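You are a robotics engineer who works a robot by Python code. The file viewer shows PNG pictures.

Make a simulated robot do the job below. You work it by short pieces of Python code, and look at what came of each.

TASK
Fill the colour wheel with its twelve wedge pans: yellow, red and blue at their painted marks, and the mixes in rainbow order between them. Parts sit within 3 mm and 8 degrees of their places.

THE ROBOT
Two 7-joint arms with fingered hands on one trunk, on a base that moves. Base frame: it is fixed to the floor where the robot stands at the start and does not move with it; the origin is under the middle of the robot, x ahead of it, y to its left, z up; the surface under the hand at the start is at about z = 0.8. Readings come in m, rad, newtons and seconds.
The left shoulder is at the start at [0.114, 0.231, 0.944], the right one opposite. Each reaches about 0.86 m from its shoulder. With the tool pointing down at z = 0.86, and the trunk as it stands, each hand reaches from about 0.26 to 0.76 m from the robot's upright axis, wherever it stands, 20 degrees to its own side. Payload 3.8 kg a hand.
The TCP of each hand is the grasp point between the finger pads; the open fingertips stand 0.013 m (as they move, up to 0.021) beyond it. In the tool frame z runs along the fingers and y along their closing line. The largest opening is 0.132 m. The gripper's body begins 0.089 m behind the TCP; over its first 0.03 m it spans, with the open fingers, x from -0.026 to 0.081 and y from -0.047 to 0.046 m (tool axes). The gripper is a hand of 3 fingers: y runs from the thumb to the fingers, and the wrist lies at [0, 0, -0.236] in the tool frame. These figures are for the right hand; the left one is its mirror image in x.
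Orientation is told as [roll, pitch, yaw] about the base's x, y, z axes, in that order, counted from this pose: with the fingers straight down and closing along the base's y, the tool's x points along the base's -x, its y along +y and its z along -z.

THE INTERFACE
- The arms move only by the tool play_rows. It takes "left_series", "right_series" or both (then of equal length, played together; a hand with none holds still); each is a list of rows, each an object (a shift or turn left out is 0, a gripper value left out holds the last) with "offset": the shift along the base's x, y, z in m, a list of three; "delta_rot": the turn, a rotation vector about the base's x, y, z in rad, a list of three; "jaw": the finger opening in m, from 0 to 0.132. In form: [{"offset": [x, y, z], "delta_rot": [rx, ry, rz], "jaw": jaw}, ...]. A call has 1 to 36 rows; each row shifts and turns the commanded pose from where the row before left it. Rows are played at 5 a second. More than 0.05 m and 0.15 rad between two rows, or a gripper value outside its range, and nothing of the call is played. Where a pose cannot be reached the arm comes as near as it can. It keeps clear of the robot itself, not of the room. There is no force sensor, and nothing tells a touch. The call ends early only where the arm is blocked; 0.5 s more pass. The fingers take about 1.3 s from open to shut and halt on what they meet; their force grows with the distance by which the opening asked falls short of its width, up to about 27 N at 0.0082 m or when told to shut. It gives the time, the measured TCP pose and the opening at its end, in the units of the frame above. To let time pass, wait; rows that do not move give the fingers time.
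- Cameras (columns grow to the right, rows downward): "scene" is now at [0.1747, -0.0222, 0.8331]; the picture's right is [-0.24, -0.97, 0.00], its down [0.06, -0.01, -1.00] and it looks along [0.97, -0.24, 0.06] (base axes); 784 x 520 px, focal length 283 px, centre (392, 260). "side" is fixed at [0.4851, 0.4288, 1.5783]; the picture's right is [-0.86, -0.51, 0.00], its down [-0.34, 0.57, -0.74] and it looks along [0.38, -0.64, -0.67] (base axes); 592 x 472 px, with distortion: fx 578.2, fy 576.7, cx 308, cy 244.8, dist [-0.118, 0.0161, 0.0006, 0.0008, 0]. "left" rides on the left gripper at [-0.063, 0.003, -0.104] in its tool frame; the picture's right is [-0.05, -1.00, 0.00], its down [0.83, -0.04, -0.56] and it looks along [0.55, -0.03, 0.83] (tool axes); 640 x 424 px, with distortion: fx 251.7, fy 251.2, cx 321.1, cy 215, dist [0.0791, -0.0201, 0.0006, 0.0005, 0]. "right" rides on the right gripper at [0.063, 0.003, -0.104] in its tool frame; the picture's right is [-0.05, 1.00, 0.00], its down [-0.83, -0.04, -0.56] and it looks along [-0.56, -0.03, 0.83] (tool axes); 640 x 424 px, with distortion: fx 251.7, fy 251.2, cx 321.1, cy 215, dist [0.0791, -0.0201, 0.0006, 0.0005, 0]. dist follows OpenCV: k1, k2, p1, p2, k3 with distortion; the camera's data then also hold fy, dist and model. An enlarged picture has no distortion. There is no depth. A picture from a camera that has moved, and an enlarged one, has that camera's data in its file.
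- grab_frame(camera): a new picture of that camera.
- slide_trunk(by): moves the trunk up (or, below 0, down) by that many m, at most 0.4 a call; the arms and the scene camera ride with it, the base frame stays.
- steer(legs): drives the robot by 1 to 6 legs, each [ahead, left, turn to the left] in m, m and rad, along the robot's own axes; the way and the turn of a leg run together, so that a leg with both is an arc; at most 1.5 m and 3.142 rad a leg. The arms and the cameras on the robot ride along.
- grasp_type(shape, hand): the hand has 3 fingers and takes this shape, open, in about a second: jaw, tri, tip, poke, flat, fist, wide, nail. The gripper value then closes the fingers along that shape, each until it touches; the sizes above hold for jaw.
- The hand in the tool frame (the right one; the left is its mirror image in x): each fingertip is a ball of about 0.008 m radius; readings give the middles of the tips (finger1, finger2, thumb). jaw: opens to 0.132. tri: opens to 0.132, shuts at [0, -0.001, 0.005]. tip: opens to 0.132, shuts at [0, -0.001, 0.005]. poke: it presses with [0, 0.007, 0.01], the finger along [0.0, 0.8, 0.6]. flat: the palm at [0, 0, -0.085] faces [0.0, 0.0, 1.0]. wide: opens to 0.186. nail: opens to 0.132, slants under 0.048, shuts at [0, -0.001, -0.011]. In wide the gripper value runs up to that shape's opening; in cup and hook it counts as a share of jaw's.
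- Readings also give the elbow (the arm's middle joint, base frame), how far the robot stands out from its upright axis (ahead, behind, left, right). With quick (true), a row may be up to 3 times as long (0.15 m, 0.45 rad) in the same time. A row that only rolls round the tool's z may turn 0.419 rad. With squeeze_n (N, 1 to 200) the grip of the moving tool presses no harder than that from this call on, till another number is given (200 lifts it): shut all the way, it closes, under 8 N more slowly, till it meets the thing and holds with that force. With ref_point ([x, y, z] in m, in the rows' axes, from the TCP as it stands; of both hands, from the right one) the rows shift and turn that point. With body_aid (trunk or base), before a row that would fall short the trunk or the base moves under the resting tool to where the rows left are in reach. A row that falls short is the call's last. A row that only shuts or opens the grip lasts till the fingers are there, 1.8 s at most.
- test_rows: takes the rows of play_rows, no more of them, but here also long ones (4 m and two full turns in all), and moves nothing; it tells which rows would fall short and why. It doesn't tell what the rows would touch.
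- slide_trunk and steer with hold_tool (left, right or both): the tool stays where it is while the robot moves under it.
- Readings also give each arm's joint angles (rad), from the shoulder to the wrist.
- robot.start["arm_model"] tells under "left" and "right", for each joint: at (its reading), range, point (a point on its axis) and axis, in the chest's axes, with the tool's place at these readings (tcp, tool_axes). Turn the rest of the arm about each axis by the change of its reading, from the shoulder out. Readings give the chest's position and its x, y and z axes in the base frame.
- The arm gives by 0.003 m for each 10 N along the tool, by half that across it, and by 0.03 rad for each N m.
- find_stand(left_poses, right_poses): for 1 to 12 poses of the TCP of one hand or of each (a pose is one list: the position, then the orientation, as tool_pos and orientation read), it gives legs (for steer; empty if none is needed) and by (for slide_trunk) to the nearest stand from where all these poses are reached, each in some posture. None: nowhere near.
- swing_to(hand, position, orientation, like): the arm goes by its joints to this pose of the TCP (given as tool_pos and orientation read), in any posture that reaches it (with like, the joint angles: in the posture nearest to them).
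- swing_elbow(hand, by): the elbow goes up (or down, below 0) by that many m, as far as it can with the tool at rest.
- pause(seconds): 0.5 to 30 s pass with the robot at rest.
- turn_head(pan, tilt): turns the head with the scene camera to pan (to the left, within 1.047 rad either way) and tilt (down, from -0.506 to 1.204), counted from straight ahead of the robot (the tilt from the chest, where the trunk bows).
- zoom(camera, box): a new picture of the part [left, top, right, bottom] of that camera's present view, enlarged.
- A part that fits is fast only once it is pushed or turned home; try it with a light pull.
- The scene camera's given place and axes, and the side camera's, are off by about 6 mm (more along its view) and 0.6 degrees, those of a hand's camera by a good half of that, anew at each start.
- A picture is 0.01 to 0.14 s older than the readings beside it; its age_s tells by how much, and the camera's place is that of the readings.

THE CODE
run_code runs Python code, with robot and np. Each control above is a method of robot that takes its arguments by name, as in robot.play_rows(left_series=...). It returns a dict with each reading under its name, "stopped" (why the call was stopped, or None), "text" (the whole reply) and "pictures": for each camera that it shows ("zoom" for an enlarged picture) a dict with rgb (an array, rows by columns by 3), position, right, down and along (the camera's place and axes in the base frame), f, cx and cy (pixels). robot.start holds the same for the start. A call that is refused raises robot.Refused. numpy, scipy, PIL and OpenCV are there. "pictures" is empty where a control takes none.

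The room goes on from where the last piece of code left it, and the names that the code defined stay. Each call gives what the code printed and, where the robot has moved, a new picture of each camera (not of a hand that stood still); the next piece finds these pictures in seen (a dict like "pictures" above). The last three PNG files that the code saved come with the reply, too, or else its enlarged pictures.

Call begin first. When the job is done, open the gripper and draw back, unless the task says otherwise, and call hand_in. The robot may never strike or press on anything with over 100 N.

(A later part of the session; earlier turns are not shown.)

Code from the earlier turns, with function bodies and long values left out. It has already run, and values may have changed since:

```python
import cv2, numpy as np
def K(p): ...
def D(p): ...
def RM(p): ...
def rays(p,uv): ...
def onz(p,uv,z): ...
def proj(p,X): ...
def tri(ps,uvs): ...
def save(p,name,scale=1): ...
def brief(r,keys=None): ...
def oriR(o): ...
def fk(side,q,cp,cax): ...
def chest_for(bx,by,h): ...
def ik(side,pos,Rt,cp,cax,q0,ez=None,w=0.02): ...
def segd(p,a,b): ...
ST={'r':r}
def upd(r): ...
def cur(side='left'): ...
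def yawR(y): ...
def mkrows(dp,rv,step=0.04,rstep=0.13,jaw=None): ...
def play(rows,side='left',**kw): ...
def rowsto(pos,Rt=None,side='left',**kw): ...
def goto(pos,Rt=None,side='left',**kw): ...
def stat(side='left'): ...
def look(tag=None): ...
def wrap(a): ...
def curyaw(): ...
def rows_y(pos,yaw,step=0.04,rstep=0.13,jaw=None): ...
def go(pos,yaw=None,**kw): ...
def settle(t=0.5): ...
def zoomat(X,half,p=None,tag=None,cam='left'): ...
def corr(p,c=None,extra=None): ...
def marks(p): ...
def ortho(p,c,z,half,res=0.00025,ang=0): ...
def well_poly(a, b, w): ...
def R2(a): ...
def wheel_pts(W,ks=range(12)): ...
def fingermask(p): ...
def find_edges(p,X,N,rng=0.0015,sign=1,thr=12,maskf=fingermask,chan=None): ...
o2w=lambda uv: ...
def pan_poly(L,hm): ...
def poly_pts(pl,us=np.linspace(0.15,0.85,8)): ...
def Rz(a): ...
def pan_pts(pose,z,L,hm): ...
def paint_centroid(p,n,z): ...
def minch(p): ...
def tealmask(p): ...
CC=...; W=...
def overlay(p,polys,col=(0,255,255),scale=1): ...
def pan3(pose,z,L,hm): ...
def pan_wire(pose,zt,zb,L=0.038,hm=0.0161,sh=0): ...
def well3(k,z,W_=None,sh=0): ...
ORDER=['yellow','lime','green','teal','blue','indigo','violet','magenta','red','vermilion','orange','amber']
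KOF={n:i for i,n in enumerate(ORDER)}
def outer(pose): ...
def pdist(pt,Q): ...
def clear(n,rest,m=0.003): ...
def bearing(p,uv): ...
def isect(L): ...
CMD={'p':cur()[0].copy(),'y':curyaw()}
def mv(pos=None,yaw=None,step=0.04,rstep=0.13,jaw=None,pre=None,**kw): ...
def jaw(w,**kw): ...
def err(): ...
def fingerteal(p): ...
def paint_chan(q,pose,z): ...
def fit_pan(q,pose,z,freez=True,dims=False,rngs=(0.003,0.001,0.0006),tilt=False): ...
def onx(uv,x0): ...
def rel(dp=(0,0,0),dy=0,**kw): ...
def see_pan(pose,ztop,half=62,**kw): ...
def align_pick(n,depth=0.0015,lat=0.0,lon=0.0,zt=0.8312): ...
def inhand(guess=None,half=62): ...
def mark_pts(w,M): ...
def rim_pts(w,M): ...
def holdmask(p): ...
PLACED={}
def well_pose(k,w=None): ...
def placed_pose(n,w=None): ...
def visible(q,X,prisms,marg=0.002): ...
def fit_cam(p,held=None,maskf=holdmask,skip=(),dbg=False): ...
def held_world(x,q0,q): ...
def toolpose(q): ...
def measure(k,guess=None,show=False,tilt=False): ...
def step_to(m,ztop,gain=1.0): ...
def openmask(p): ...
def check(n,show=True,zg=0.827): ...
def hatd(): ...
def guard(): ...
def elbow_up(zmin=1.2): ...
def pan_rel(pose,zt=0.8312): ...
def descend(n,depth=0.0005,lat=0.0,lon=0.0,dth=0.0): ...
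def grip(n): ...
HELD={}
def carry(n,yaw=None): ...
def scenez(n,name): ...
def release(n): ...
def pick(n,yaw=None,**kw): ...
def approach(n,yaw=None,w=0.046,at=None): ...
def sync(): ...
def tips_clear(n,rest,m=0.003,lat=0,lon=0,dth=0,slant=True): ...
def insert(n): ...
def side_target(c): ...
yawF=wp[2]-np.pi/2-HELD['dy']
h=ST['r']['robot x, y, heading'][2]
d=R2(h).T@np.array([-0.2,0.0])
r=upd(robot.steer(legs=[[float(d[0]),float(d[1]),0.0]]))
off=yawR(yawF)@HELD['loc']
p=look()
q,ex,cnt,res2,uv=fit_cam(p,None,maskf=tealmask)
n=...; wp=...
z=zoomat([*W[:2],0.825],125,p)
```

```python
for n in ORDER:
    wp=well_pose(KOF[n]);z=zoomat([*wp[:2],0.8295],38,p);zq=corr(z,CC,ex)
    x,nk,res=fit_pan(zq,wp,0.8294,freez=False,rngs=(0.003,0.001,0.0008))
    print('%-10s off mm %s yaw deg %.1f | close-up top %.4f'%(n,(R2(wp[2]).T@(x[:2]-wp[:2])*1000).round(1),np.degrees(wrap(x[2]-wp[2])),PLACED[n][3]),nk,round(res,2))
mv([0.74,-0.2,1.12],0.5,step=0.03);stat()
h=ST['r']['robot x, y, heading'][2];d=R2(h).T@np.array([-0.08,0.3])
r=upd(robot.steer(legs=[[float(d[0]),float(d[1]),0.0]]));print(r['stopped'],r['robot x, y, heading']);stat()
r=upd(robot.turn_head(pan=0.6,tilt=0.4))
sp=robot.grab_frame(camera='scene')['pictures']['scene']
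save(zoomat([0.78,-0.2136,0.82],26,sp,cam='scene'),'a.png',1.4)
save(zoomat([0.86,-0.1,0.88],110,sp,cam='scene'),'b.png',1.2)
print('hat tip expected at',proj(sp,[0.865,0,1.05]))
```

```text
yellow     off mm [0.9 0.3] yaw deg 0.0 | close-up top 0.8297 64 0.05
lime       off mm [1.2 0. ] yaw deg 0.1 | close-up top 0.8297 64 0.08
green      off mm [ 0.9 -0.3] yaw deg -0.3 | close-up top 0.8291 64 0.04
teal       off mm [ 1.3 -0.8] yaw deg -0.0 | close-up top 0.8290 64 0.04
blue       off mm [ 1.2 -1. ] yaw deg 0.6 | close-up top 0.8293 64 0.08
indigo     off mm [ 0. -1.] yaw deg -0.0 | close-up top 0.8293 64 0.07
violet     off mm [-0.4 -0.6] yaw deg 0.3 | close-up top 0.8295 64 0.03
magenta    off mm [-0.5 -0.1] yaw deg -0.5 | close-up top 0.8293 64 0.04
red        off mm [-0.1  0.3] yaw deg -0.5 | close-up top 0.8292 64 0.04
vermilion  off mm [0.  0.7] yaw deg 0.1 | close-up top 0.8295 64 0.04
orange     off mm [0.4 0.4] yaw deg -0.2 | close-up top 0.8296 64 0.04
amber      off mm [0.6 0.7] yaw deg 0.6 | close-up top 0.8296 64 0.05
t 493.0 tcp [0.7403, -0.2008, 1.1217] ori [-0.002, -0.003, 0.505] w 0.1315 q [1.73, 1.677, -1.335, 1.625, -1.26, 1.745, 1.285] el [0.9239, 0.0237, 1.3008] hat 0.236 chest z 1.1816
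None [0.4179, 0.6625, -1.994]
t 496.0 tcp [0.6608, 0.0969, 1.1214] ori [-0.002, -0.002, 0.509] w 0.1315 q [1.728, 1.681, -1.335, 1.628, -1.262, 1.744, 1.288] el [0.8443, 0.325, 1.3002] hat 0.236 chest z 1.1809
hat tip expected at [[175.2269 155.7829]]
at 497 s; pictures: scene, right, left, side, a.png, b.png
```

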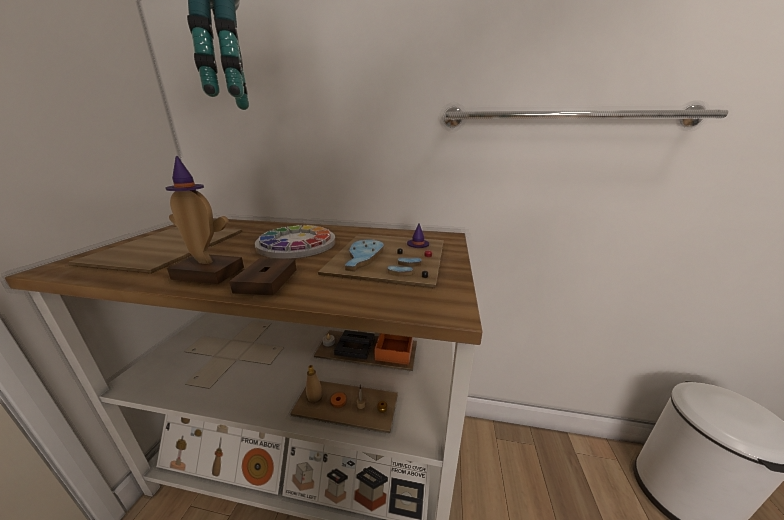

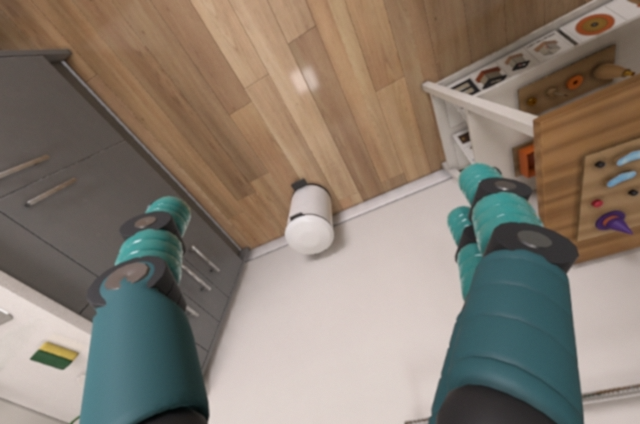

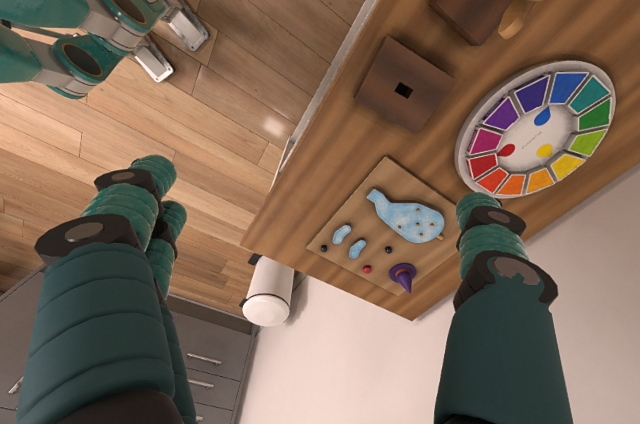

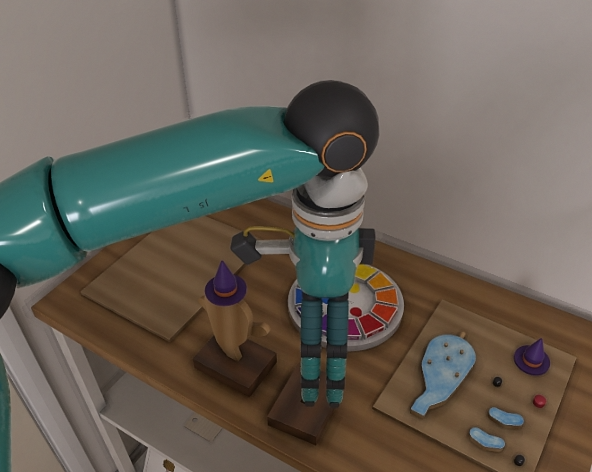

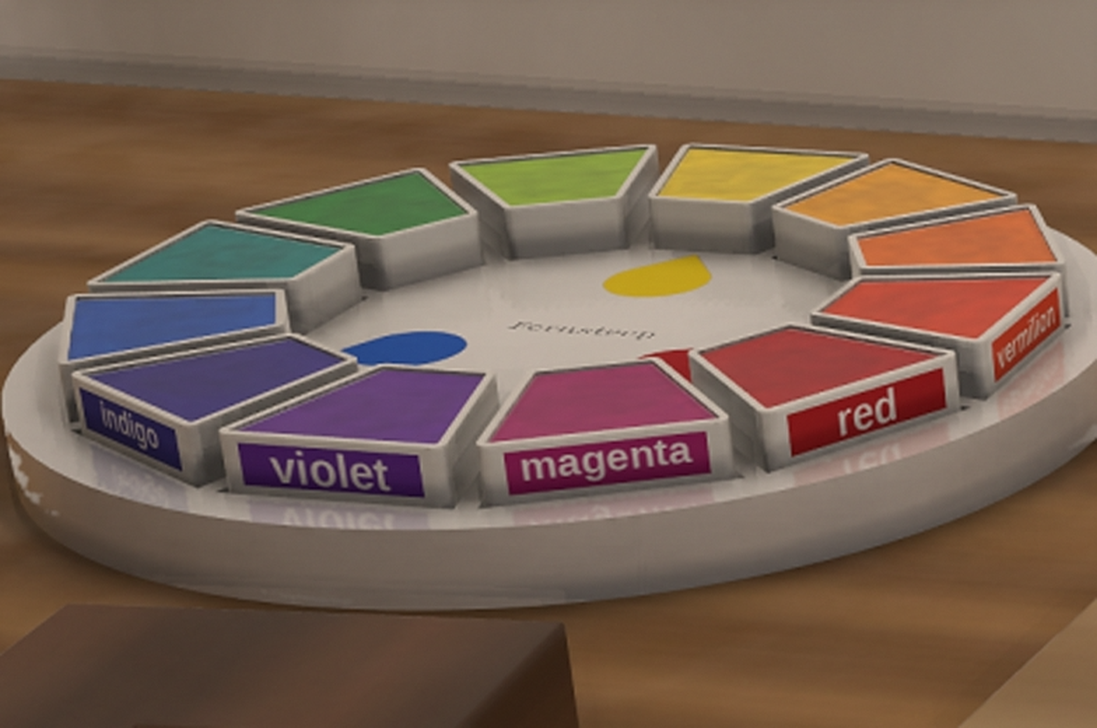

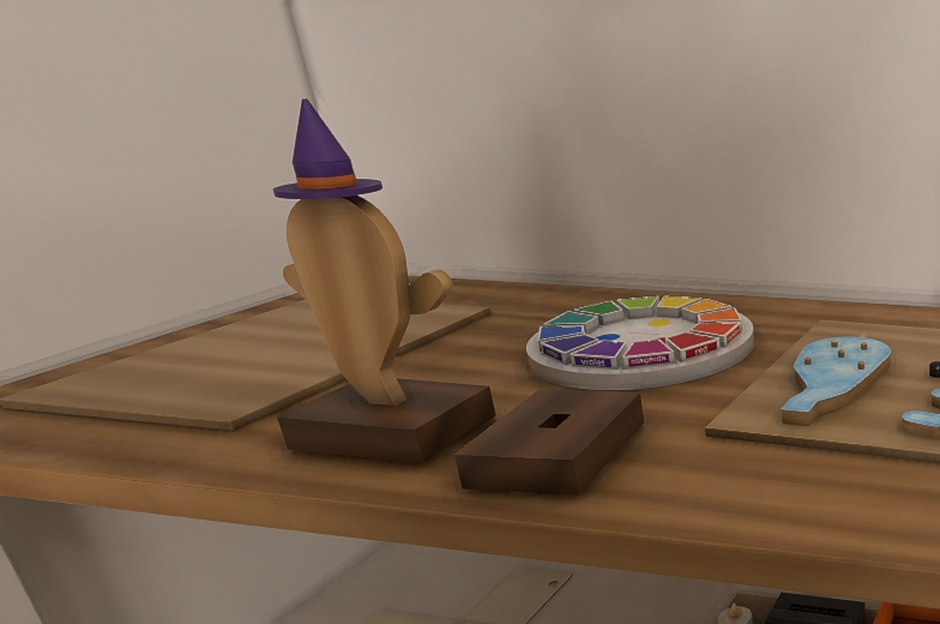

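Request:
hand_in()

```text
Handed in.
```

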